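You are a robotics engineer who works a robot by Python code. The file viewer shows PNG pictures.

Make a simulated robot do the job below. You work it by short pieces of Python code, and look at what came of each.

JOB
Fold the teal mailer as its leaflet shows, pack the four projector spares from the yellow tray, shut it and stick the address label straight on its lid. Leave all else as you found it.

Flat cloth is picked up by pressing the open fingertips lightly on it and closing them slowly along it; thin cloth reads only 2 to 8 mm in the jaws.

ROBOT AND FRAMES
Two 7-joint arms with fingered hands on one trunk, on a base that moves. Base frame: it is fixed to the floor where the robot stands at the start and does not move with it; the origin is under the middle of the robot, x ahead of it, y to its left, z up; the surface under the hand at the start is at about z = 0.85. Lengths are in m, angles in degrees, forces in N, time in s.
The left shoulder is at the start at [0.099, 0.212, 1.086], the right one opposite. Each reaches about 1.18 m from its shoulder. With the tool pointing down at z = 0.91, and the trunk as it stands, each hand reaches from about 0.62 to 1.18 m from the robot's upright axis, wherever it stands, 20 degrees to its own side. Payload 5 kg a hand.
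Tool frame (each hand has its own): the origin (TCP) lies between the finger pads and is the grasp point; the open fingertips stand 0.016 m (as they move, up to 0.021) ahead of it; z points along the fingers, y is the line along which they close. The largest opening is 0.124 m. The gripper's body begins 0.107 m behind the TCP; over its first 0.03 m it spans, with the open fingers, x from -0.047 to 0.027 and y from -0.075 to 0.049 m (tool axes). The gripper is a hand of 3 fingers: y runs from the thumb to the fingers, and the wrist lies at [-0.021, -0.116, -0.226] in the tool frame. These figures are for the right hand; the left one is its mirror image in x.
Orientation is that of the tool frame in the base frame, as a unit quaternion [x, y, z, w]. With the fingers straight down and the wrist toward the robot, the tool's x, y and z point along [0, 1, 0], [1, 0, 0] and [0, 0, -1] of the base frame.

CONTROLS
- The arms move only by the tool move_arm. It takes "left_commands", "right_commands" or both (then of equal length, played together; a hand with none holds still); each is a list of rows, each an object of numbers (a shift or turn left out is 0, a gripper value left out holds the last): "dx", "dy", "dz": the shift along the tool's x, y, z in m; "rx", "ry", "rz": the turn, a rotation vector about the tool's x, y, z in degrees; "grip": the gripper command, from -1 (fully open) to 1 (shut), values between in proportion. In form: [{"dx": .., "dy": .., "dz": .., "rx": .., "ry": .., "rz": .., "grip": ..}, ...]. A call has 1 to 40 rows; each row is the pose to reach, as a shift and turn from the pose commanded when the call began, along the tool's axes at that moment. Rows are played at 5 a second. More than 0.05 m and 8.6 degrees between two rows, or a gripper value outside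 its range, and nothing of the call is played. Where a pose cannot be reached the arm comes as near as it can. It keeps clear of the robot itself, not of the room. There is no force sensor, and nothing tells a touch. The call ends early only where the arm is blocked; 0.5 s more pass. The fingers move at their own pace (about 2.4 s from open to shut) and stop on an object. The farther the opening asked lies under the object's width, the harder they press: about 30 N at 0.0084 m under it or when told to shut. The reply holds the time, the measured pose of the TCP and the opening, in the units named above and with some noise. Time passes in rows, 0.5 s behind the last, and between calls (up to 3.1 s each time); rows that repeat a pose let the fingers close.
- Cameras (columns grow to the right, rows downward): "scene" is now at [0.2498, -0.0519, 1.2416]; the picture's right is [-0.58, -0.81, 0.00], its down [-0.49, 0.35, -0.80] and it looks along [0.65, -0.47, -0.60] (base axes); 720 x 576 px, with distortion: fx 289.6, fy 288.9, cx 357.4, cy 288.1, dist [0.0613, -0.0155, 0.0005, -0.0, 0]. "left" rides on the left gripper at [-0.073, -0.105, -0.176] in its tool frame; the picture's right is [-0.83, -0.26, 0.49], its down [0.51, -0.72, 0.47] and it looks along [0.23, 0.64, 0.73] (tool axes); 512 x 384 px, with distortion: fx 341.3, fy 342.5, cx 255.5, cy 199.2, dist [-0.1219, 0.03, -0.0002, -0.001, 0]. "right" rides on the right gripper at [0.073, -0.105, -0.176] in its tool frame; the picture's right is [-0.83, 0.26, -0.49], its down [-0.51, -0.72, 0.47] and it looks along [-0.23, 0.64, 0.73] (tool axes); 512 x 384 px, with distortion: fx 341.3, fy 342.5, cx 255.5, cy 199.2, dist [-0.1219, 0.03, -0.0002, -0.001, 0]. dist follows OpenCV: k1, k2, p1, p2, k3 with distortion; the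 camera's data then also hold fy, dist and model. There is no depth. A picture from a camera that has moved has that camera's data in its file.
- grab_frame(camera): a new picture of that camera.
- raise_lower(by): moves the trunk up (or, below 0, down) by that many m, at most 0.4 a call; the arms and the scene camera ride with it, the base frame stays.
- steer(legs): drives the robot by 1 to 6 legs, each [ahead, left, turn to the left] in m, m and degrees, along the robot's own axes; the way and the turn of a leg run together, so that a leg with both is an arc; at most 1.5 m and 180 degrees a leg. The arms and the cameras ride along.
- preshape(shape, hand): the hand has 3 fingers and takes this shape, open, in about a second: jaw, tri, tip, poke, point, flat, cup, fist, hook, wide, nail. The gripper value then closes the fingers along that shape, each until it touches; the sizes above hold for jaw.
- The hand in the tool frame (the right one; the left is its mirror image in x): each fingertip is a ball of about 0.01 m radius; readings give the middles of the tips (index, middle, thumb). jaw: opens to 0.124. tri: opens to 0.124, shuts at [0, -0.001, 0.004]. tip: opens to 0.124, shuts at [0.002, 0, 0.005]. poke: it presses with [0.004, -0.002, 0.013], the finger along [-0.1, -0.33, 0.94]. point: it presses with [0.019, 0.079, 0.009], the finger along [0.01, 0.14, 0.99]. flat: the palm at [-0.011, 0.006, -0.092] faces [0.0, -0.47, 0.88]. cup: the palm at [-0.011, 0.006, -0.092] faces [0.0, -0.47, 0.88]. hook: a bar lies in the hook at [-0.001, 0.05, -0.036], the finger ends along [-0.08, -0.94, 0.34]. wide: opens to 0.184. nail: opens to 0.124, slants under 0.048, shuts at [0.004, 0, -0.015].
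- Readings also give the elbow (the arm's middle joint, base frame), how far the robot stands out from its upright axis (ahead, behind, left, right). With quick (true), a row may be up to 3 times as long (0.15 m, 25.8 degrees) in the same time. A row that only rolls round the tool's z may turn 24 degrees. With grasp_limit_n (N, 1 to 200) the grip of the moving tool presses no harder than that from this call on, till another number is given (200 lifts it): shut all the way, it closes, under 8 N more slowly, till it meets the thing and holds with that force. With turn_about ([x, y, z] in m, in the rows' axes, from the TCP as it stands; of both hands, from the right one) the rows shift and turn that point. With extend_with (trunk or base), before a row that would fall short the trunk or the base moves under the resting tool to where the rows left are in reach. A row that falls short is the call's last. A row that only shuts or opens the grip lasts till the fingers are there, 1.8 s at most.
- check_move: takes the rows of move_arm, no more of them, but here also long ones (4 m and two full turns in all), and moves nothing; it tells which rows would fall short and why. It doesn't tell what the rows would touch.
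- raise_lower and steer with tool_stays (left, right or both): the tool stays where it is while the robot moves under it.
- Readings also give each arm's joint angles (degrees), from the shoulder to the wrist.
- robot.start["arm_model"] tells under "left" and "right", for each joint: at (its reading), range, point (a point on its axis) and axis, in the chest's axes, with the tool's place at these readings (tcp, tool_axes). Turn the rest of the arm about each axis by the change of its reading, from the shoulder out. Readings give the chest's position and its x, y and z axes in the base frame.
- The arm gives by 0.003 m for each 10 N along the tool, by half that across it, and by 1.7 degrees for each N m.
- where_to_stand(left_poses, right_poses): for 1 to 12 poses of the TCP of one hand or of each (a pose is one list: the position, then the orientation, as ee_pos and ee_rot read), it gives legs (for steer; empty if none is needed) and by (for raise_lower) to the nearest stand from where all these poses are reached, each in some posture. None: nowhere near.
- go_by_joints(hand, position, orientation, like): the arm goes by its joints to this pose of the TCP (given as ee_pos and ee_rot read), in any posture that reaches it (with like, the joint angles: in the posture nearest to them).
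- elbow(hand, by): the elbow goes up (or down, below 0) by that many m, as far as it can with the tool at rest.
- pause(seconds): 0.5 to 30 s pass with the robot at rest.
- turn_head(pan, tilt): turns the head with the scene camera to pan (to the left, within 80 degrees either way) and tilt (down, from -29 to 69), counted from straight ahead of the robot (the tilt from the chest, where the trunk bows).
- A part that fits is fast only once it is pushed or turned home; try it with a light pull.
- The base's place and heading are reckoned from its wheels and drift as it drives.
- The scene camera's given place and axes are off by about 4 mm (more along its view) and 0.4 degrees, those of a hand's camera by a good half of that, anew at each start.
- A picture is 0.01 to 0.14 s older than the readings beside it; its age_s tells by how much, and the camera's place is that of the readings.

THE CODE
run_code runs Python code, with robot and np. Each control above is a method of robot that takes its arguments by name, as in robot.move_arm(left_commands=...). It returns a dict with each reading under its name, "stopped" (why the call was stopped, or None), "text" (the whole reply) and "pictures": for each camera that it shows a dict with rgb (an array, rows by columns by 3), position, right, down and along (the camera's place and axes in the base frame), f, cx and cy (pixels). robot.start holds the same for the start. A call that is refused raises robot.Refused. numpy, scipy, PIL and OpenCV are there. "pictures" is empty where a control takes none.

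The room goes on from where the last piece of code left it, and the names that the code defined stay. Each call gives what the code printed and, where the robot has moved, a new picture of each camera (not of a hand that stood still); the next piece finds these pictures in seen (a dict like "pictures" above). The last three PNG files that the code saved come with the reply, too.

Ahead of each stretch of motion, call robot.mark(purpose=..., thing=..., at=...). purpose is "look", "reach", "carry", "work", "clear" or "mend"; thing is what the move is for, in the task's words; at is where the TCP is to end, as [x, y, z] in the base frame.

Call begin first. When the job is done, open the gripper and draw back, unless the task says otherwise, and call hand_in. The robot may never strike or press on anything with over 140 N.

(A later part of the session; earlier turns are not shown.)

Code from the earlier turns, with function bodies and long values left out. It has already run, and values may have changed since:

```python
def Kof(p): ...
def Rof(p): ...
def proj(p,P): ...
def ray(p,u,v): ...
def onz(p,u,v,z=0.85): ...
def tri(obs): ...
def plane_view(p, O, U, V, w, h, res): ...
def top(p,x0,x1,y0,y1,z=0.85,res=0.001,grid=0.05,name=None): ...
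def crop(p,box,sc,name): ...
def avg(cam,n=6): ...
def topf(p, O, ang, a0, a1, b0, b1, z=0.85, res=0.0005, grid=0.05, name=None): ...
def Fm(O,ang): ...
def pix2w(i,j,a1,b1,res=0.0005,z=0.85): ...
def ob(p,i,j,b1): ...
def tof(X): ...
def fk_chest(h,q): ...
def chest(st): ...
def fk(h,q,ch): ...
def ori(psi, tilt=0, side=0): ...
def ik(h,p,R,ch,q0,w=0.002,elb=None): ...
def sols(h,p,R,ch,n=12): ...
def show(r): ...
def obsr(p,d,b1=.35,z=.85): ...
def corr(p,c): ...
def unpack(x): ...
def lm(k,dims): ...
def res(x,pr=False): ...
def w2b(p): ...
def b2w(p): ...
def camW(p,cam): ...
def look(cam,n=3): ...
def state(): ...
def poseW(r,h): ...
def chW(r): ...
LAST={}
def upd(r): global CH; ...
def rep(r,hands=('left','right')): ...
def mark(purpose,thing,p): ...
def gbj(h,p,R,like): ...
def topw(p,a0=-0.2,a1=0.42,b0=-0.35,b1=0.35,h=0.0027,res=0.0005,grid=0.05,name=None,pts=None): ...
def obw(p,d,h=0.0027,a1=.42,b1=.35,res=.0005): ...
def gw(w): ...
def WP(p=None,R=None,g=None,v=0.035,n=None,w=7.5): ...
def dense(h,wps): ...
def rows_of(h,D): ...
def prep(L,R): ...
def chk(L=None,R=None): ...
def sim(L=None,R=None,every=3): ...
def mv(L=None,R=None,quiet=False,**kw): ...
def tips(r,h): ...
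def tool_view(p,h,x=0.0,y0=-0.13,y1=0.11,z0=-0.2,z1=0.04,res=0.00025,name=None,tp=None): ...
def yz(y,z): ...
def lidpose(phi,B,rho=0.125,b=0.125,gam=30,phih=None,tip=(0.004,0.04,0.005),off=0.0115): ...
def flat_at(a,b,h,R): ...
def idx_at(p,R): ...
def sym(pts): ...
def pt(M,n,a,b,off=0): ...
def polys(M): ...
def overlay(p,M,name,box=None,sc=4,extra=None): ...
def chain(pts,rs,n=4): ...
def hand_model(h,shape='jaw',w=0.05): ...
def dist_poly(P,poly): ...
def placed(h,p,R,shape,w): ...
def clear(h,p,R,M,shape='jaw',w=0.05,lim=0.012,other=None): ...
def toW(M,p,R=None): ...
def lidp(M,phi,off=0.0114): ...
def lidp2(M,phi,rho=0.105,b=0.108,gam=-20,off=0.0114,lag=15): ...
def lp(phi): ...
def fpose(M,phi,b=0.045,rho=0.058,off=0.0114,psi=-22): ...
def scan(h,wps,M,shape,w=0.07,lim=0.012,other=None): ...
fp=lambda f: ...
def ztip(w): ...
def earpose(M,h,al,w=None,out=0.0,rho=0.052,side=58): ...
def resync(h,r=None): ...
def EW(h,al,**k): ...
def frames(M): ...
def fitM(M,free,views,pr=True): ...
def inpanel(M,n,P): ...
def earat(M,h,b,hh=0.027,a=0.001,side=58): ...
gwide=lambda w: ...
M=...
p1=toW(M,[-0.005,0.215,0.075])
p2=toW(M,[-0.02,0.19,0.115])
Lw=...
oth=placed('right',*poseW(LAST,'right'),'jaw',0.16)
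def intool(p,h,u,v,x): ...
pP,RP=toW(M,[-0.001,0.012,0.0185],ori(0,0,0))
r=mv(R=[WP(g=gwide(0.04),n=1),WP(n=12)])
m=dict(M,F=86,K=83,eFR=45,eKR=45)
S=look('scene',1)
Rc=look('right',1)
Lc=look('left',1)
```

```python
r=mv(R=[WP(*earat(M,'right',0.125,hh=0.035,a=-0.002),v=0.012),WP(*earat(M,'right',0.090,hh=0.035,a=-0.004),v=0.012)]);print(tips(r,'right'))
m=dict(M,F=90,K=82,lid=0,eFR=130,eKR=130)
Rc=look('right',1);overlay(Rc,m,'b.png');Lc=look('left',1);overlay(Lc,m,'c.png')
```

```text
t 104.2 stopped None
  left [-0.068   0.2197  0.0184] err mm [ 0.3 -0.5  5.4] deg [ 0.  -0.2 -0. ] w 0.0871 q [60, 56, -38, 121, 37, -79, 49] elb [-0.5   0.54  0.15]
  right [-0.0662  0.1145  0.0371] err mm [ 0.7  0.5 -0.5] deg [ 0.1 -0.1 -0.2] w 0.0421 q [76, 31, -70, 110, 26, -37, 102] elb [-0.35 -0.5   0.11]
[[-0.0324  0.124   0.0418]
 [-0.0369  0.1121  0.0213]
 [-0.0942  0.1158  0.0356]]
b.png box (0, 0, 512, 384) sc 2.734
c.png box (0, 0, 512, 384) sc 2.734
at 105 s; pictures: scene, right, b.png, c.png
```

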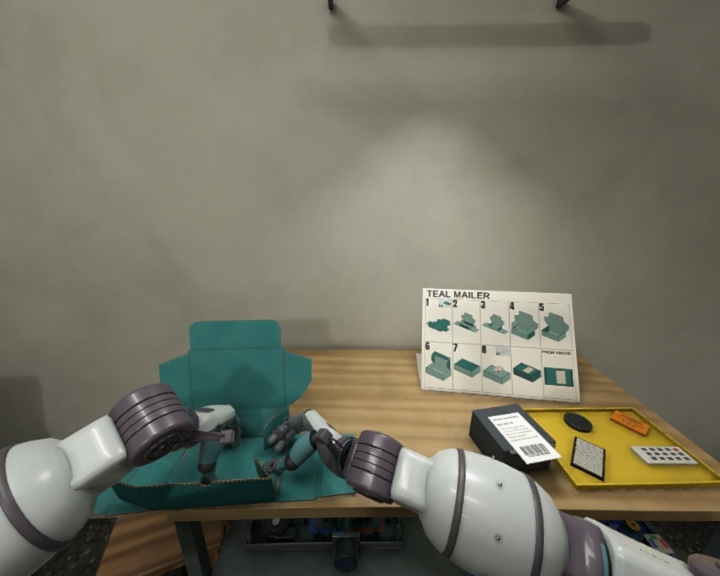

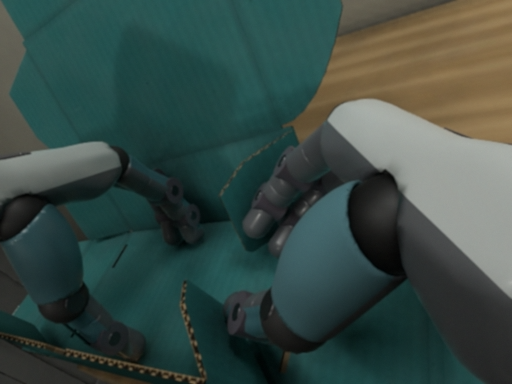

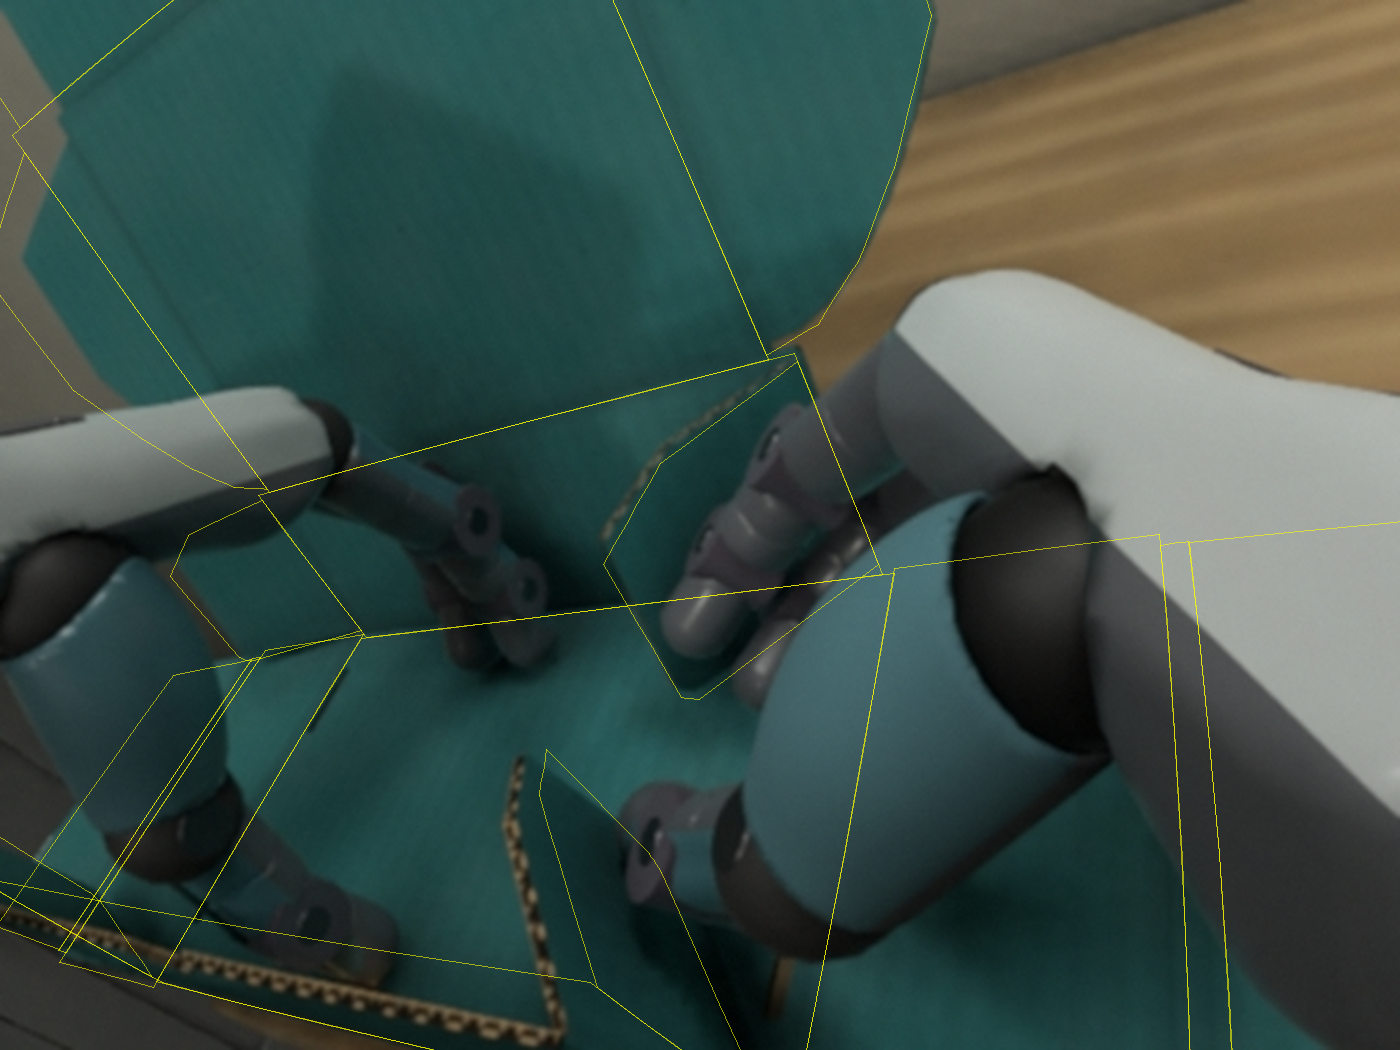

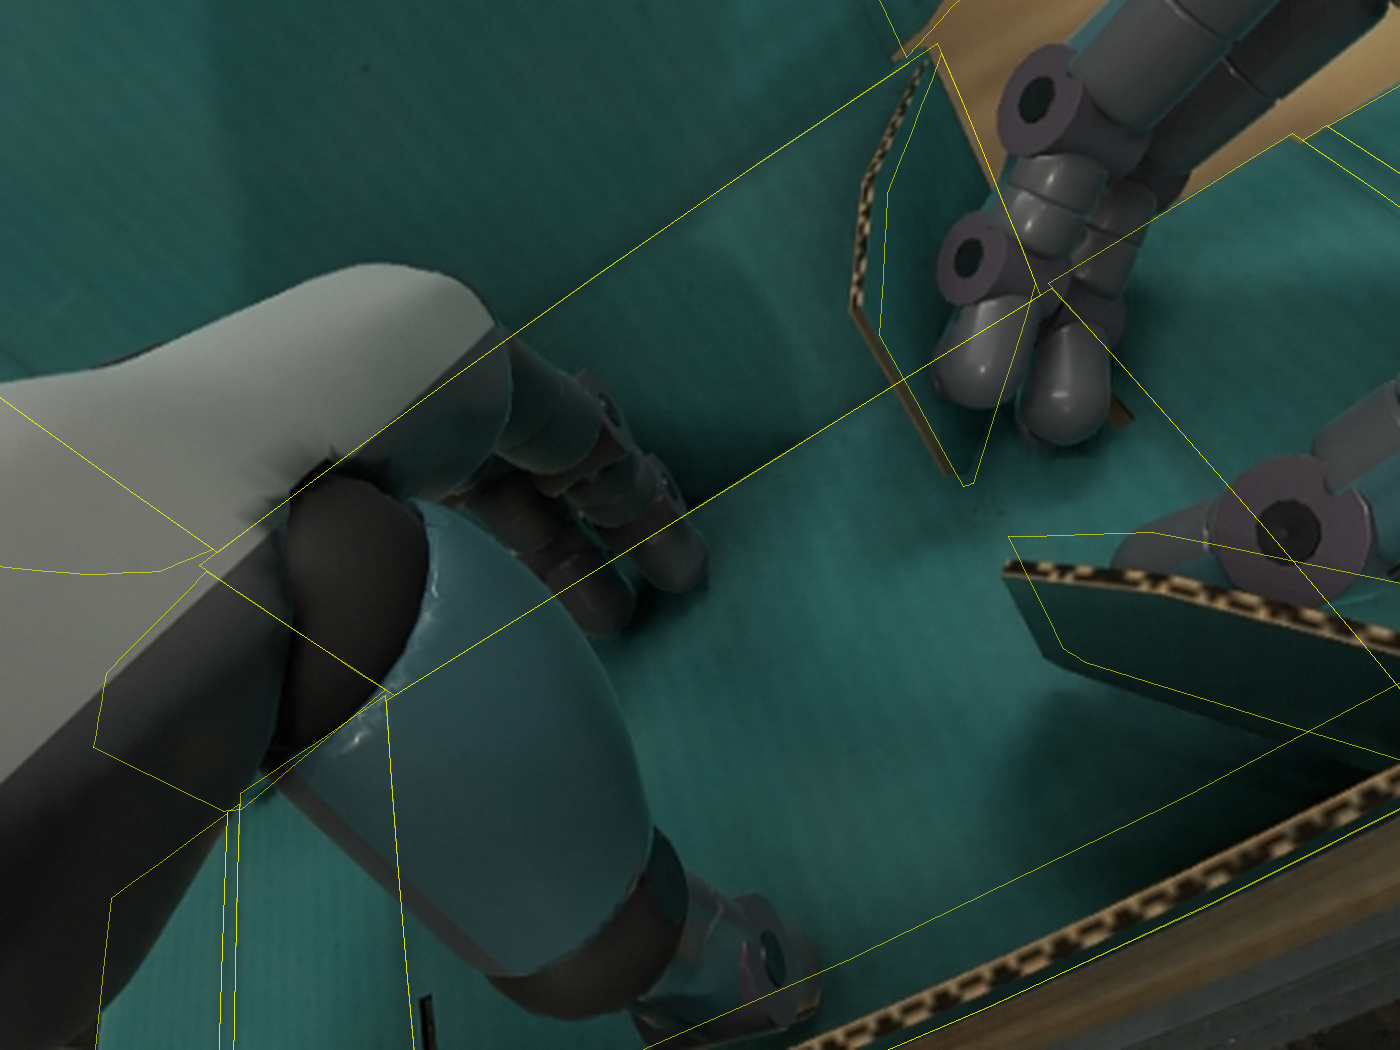

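```python
M.update(F=89,K=83,lid=1,eFR=88,eKR=88)
pe,Re=earat(M,'left',0.160,hh=0.035,a=0.003)
pq,Rq=earat(M,'left',0.215,hh=0.075,a=0.003)
Lw=[WP(n=3),WP(pP+[0,0,0.01],g=gwide(0.06),n=2),WP(toW(M,[-0.008,0.02,0.105]),v=0.03),WP(toW(M,[-0.025,0.13,0.125]),toW(M,[0,0,0],ori(0,0,-28))[1],n=4),WP(toW(M,[-0.012,0.2,0.11]),g=gwide(0.168),n=2),WP(pq,Rq,n=4)]
Rw=[WP(n=1),WP(*earat(M,'right',0.15,hh=0.038,a=-0.002),v=0.016),WP(*earat(M,'right',0.16,hh=0.10,a=-0.01),g=gwide(0.055),v=0.025),WP(toW(M,[-0.02,-0.12,0.125]),toW(M,[0,0,0],ori(0,0,30))[1],n=6)]
DL,DR=dense('left',Lw),dense('right',Rw)
for i in range(max(len(DL),len(DR))):
    pl_,Rl_,_=DL[min(i,len(DL)-1)];pr_,Rr_,_=DR[min(i,len(DR)-1)]
    wl=0.088 if i<5 else(0.06 if i<13 else min(0.168,0.06+0.014*(i-12)))
    c=clear('left',pl_,Rl_,M,'jaw',wl,other=placed('right',pr_,Rr_,'jaw',0.05));c2=clear('right',pr_,Rr_,M,'jaw',0.05)
    if (c or c2) and i>4:print(i,c,c2)
chk(Lw,Rw)
mark('reach','left ears of the mailer',pe)
r=mv(Lw,Rw)
S=look('scene',2);overlay(S,M,'a.png');Rc=look('right',2);overlay(Rc,M,'b.png');Lc=look('left',2);overlay(Lc,M,'c.png')
```

```text
5 [('thumb', 'F', 8)] []
19 rows: every row is in reach
left fingertips at the last pose, as now bent (base frame): [[0.849, 0.219, 0.932], [0.853, 0.232, 0.912], [0.749, 0.254, 0.925]]
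right fingertips at the last pose, as now bent (base frame): [[0.717, -0.076, 0.975], [0.707, -0.094, 0.963], [0.657, -0.067, 0.972]]
t 109.8 stopped None
  left [-0.0742  0.4274  0.0778] err mm [-1.2 -0.1  0.2] deg [-0.1  0.  -0.3] w 0.1604 q [28, 70, -3, 89, 129, -49, -2] elb [-0.63  0.6   0.22]
  right [-0.0817  0.0881  0.1237] err mm [ 0.   0.6 -1.3] deg [0.2 0.1 0.2] w 0.0541 q [98, 29, -77, 117, 41, -69, 96] elb [-0.27 -0.48  0.24]
a.png box (37, 297, 382, 540) sc 4.058
b.png box (0, 0, 445, 384) sc 2.865
c.png box (112, 0, 512, 384) sc 2.865
at 110 s; pictures: scene, right, left, a.png, b.png, c.png
```

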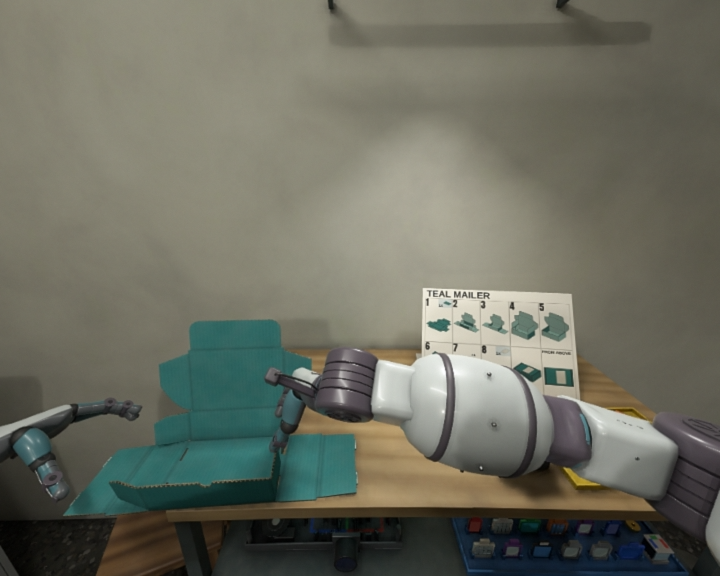

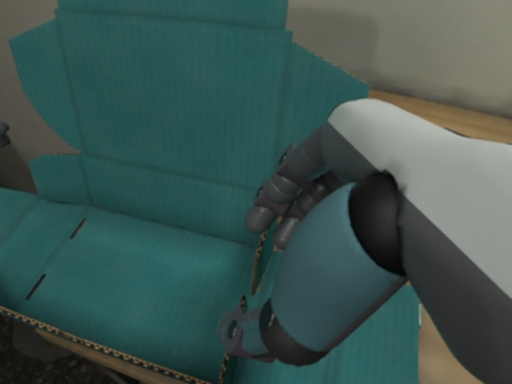

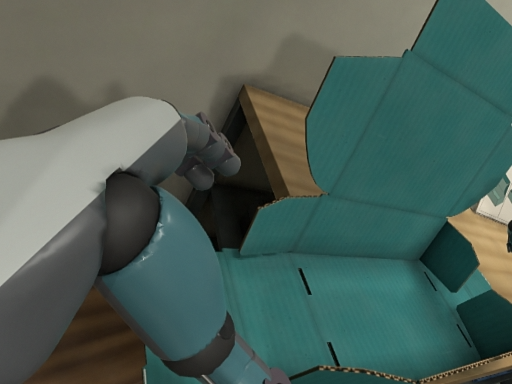

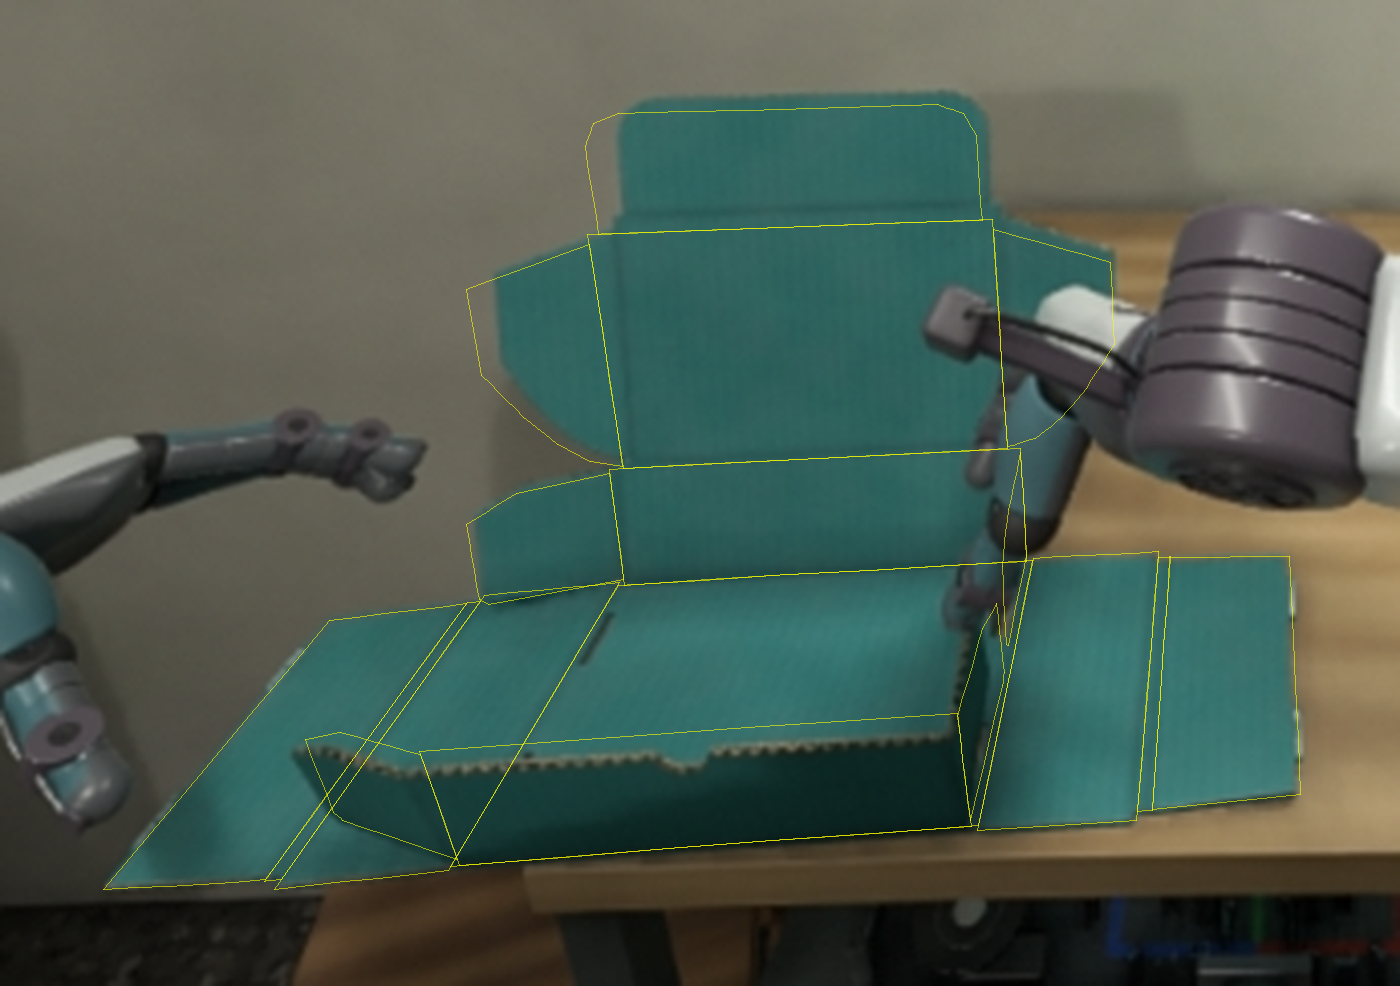

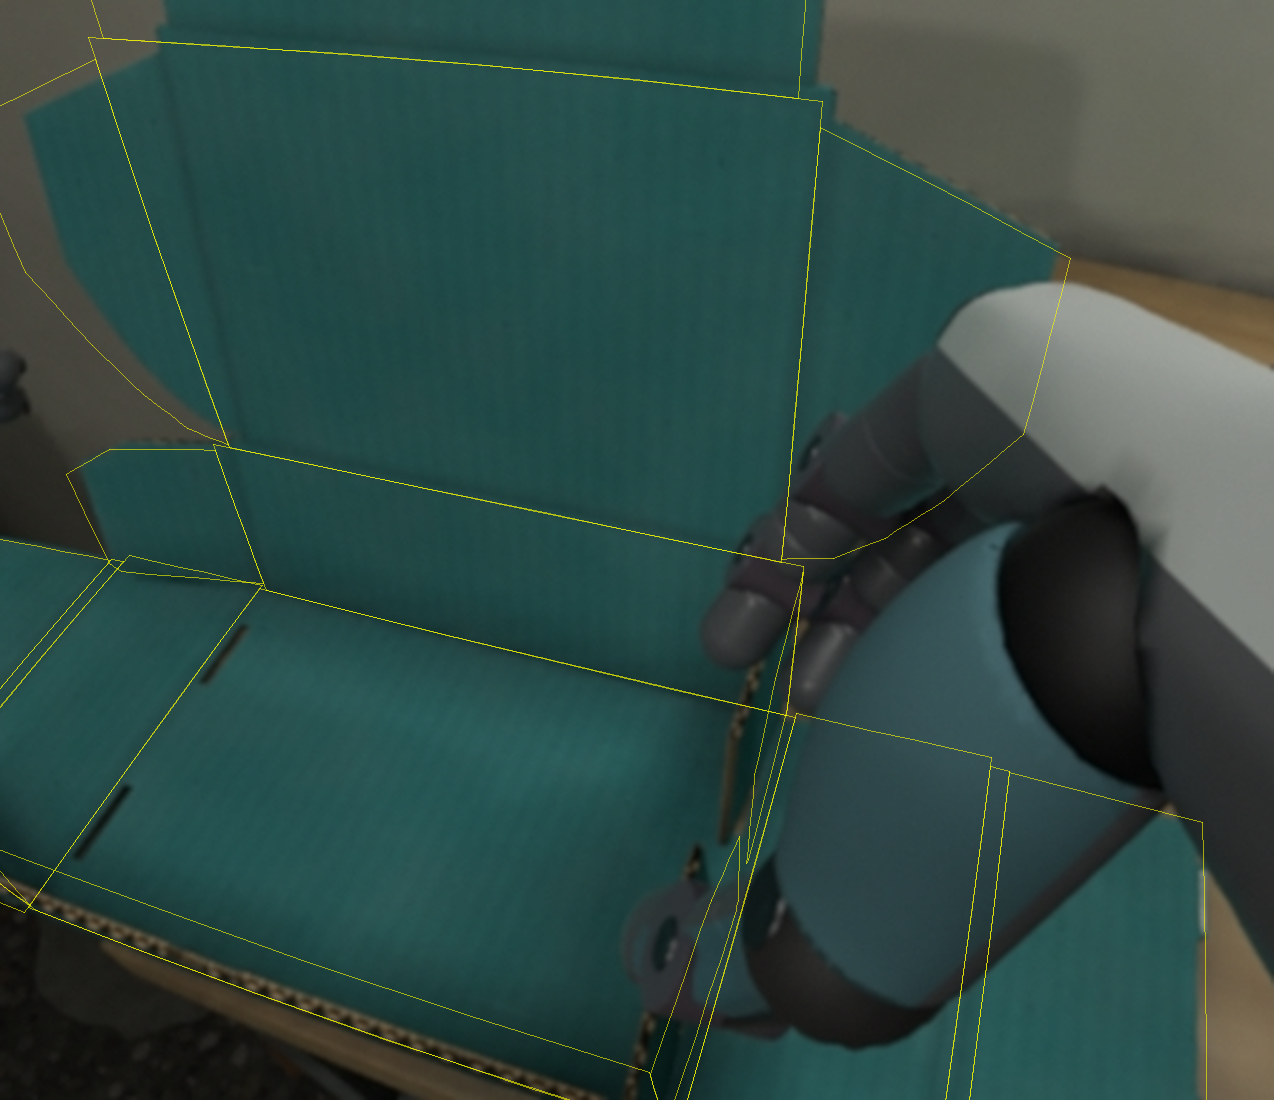

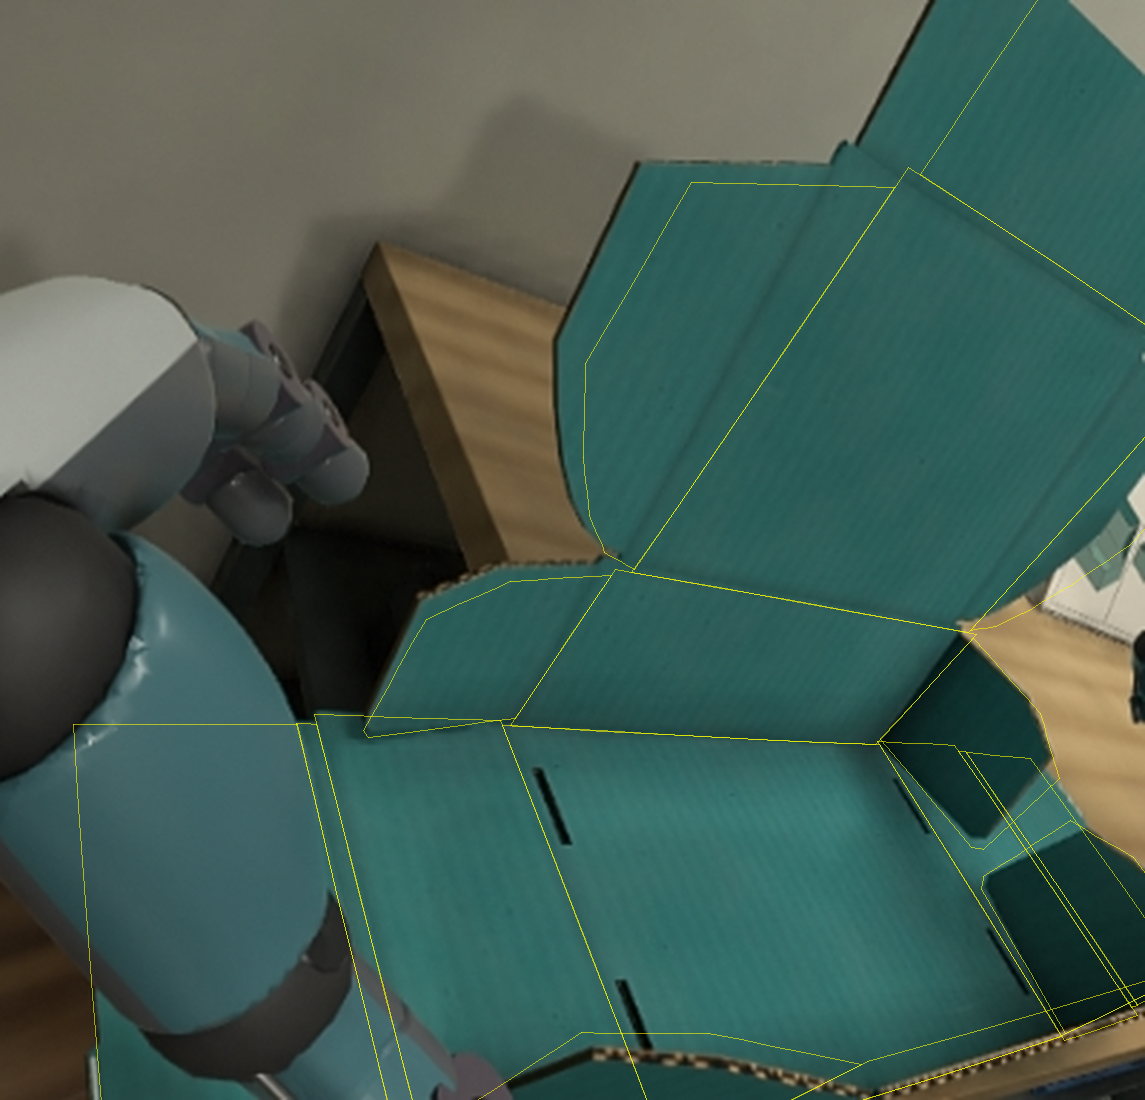

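```python
M=fitM(M,['a','b','yaw','K','lid','F','eFL','eFR','eKR','eKL'],[
(S,(37,297),4.058,[('IL',-.0686,.2675,104,889),('IR',-.0686,-.2675,1300,795),('base',.0395,.1096,598,639),('wL',.2639,.169,496,272),('wR',.2639,-.169,1114,250),('F',-.1455,-.113,952,735),('F',-.1455,.113,405,773)]),
(Rc,(0,0),2.865,[('wL',.2639,.169,26,117),('base',.0395,.1096,224,655),('base',-.0395,.1096,103,822),('lid',.292,-.1056,836,90),('lid',.292,.1056,158,27),('eKR',.082,-.183,724,842),('eKR',.1294,-.183,735,730),('eFR',-.082,-.183,697,846)]),
(Lc,(112,0),2.865,[('wL',.2125,.169,557,340),('wL',.2639,.169,640,163),('base',.0395,.1096,552,806),('eFL',-.1294,.183,592,1053),('eKR',.1294,-.183,1052,760),('eKL',.1294,.183,421,598),('lid',.1498,.1056,620,556)])])
pP,RP=toW(M,[-0.001,-0.012,0.0185],ori(0,0,0))
pe,Re=earat(M,'left',0.160,hh=0.035,a=0.003)
Rw=[WP(toW(M,[-0.008,-0.025,0.105]),RP,n=4),WP(pP+[0,0,0.014],v=0.028),WP(pP+[0,0,0.008],g=gwide(0.09),n=1),WP(n=2),WP(pP+[0,0,-0.0055],n=2)]
Lw=[WP(*earat(M,'left',0.20,hh=0.05,a=0.003),g=gwide(0.172),n=4),WP(pe,Re,n=5)]
scan('right',Rw,M,'jaw',0.055);scan('left',Lw,M,'jaw',0.17)
r=mv(Lw,Rw)
mark('work','fold the left ears in',earat(M,'left',0.09)[0])
r=mv(L=[WP(g=gwide(0.04),n=1),WP(n=12)]);print(tips(r,'left'))
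m=dict(M,F=90,K=82,eFL=55,eKL=55)
Rc=look('right',1);overlay(Rc,m,'b.png');Lc=look('left',1);overlay(Lc,m,'c.png')
```

```text
{'a': -0.0671, 'b': 0.2088, 'yaw': 2.2, 'K': 76.3, 'lid': 0.3, 'wL': 2.0, 'SL': -2.3, 'F': 82.6, 'eFL': 19.6, 'eKL': 11.2, 'eFR': 98.2, 'eKR': 94.3} res [-0.2 -0.1 -0.1  0.6  0.2 -0.  -0.3 -0.6  0.3 -1.1 -0.2 -0.   0.3 -0.2 -1.8 -4.3  0.9 -0.   0.4  1.1  2.  -3.5 -0.7 -2.2 -0.1 -0.3 -0.2  1.4 -0.1
 14.9 -0.1 -1.9  0.3 -3.4 -0.9  0.7  0.7 -0.   0.3 -1.8 -0.6  0.5  0.2 -0.9]
right 8 [('index', 'base', 9), ('index', 'table', 11), ('middle', 'base', 9), ('middle', 'table', 11), ('thumb', 'base', 10)]
right 9 [('index', 'base', 9), ('index', 'table', 11), ('middle', 'base', 9), ('middle', 'table', 11), ('thumb', 'base', 10)]
right 10 [('index', 'base', 9), ('index', 'table', 11), ('middle', 'base', 9), ('middle', 'table', 11), ('thumb', 'base', 10)]
right 11 [('index', 'base', 2), ('index', 'table', 5), ('middle', 'base', 2), ('middle', 'table', 5), ('thumb', 'base', 3), ('thumb', 'table', 6)]
right 12 [('index', 'base', -5), ('index', 'table', -2), ('middle', 'base', -5), ('middle', 'table', -2), ('thumb', 'base', -4), ('thumb', 'table', -1)]
left 6 [('index', 'eKL', 12)]
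left 7 [('index', 'eKL', 10)]
left 8 [('index', 'eKL', 7)]
t 113.8 stopped None
  left [-0.0703  0.373   0.0372] err mm [ 0.1 -0.1 -0.4] deg [ 0.2 -0.1 -0. ] w 0.1718 q [30, 67, -9, 93, 124, -43, 1] elb [-0.63  0.58  0.19]
  right [-0.0664  0.1973  0.0185] err mm [1.3 0.6 5.5] deg [-0.1 -0.5 -0.1] w 0.0906 q [104, 3, -92, 94, 39, -88, 90] elb [-0.21 -0.27  0.27]
t 118.0 stopped None
  left [-0.0701  0.3726  0.0378] err mm [ 0.3 -0.4  0.2] deg [-0.  -0.1  0.1] w 0.036 q [30, 67, -8, 93, 124, -43, 1] elb [-0.63  0.59  0.19]
  right [-0.066   0.1978  0.0182] err mm [1.6 1.  5.2] deg [ 0.1 -0.3 -0.2] w 0.089 q [104, 3, -92, 94, 39, -88, 90] elb [-0.21 -0.27  0.27]
[[-0.0346  0.3653  0.0427]
 [-0.0451  0.3778  0.023 ]
 [-0.0948  0.368   0.0364]]
b.png box (0, 0, 512, 384) sc 2.734
c.png box (28, 0, 512, 384) sc 2.865
at 118 s; pictures: scene, right, left, b.png, c.png
```

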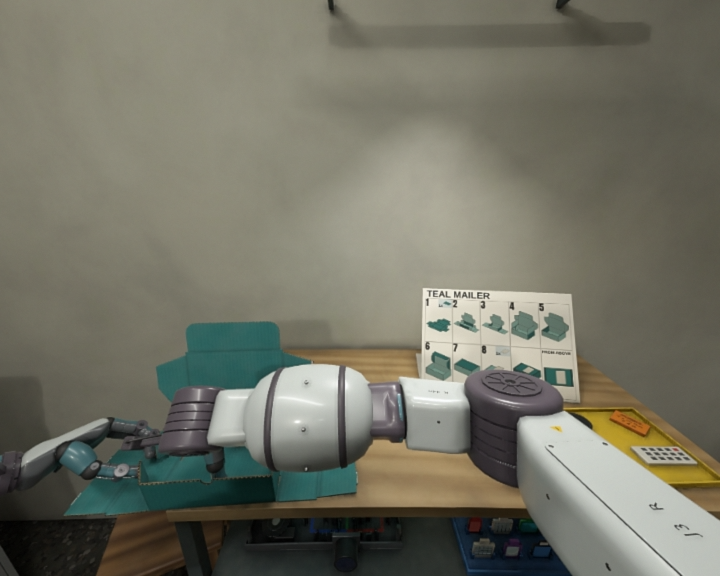

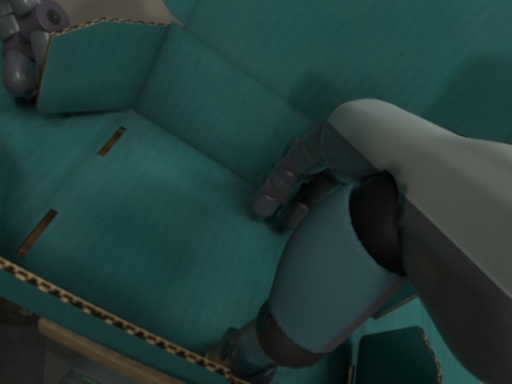

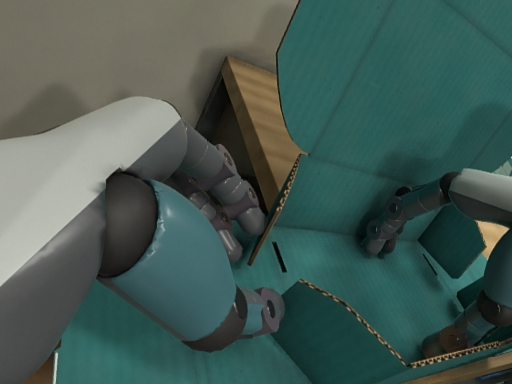

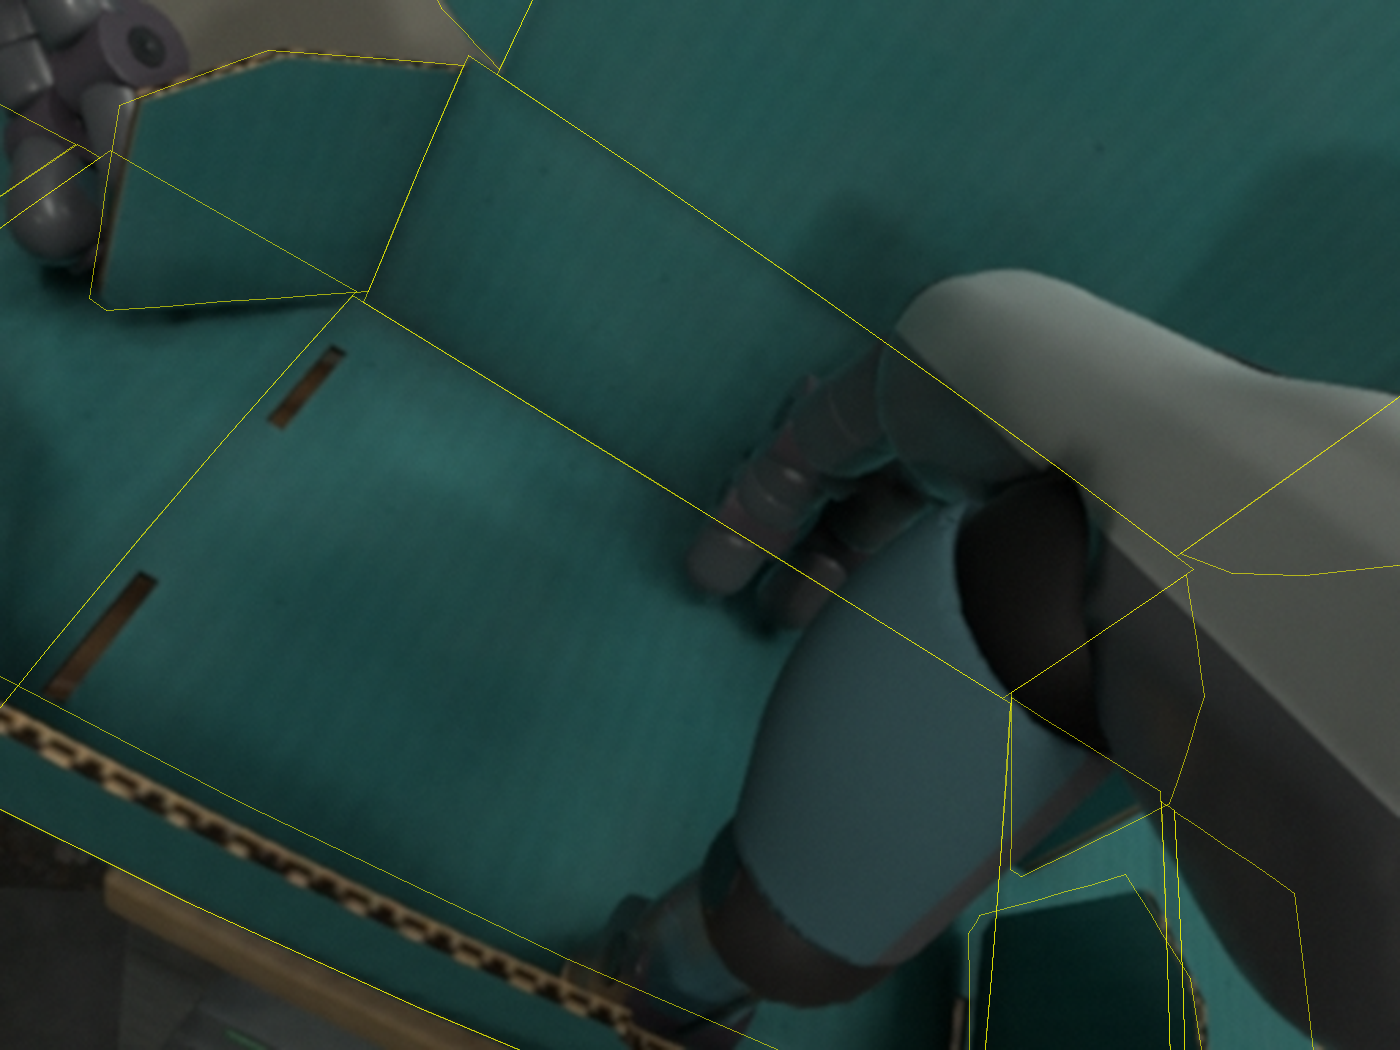

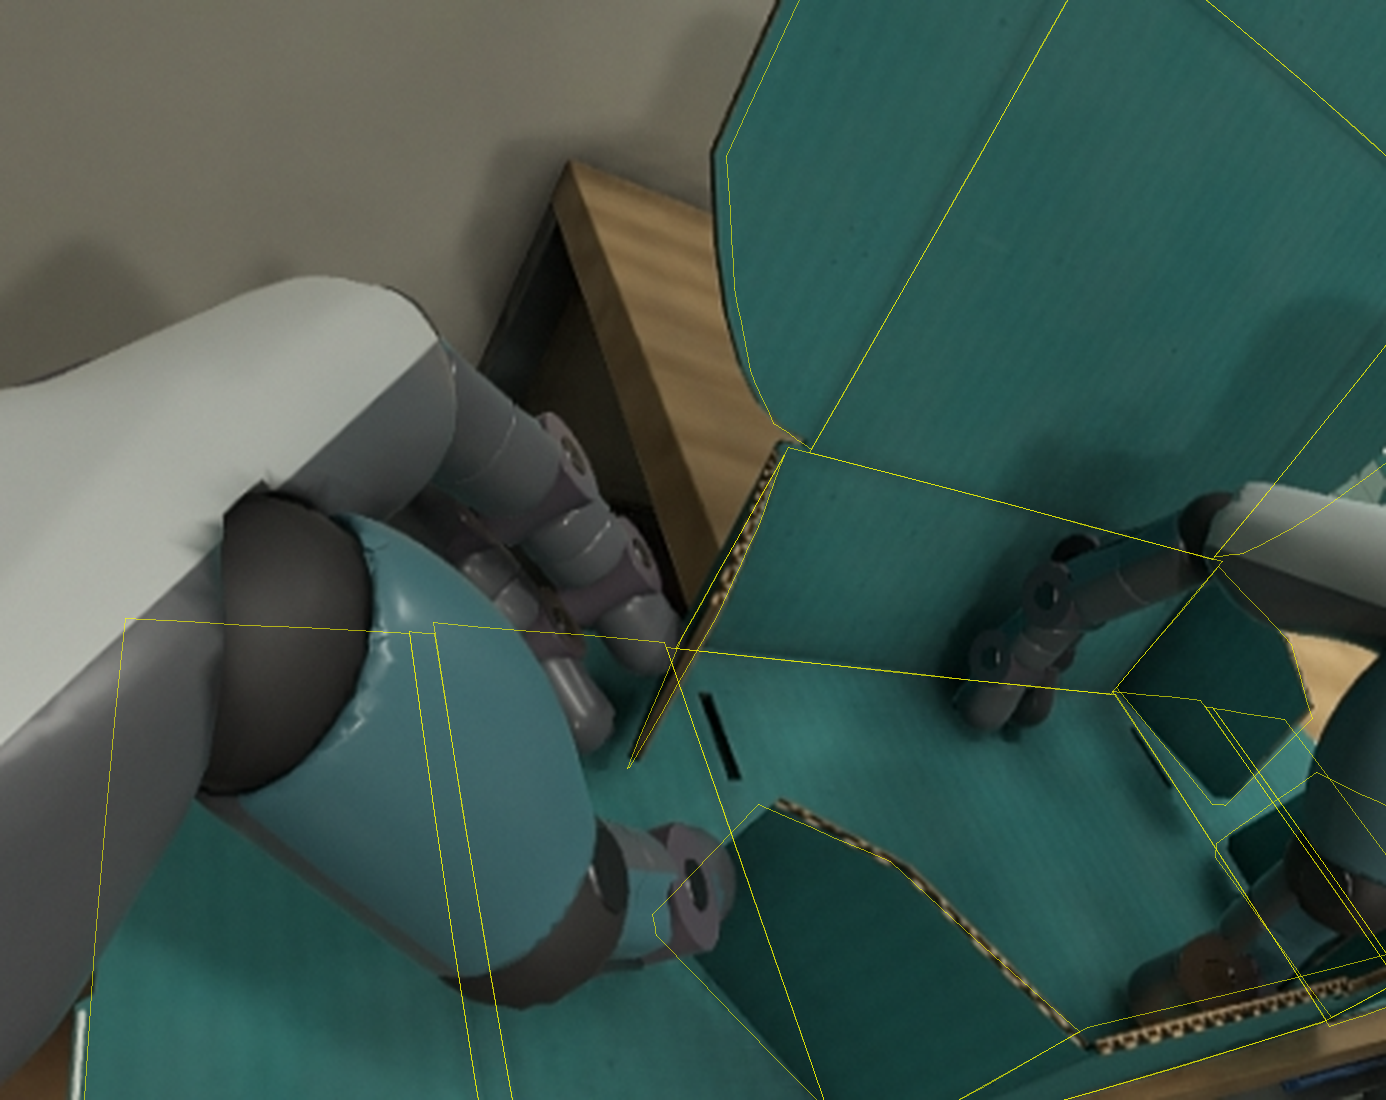

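```python
Lw=[WP(*earat(M,'left',0.125,hh=0.035,a=-0.002),v=0.012),WP(*earat(M,'left',0.0955,hh=0.035,a=-0.003),v=0.012),WP(n=3),WP(*earat(M,'left',0.15,hh=0.038,a=-0.002),v=0.016),WP(*earat(M,'left',0.21,hh=0.06,a=-0.002),v=0.03)]
r=mv(Lw)
m=dict(M,F=83,K=77,eFL=90,eKL=90)
Rc=look('right',2);overlay(Rc,m,'b.png');Lc=look('left',2);overlay(Lc,m,'c.png');S=look('scene',2);overlay(S,m,'a.png')
```

```text
t 121.8 stopped None
  left [-0.0762  0.4238  0.0626] err mm [ 1.2  1.  -0. ] deg [-0.  -0.2  0.1] w 0.0414 q [27, 69, -4, 90, 129, -48, -2] elb [-0.64  0.6   0.21]
  right [-0.0655  0.1993  0.0193] err mm [2.2 2.6 6.3] deg [ 0.2 -0.1 -0.1] w 0.0887 q [104, 3, -92, 94, 39, -87, 90] elb [-0.21 -0.27  0.27]
b.png box (0, 0, 512, 384) sc 2.734
c.png box (109, 0, 512, 384) sc 2.865
a.png box (37, 293, 381, 540) sc 4.07
at 122 s; pictures: scene, left, b.png, c.png, a.png
```

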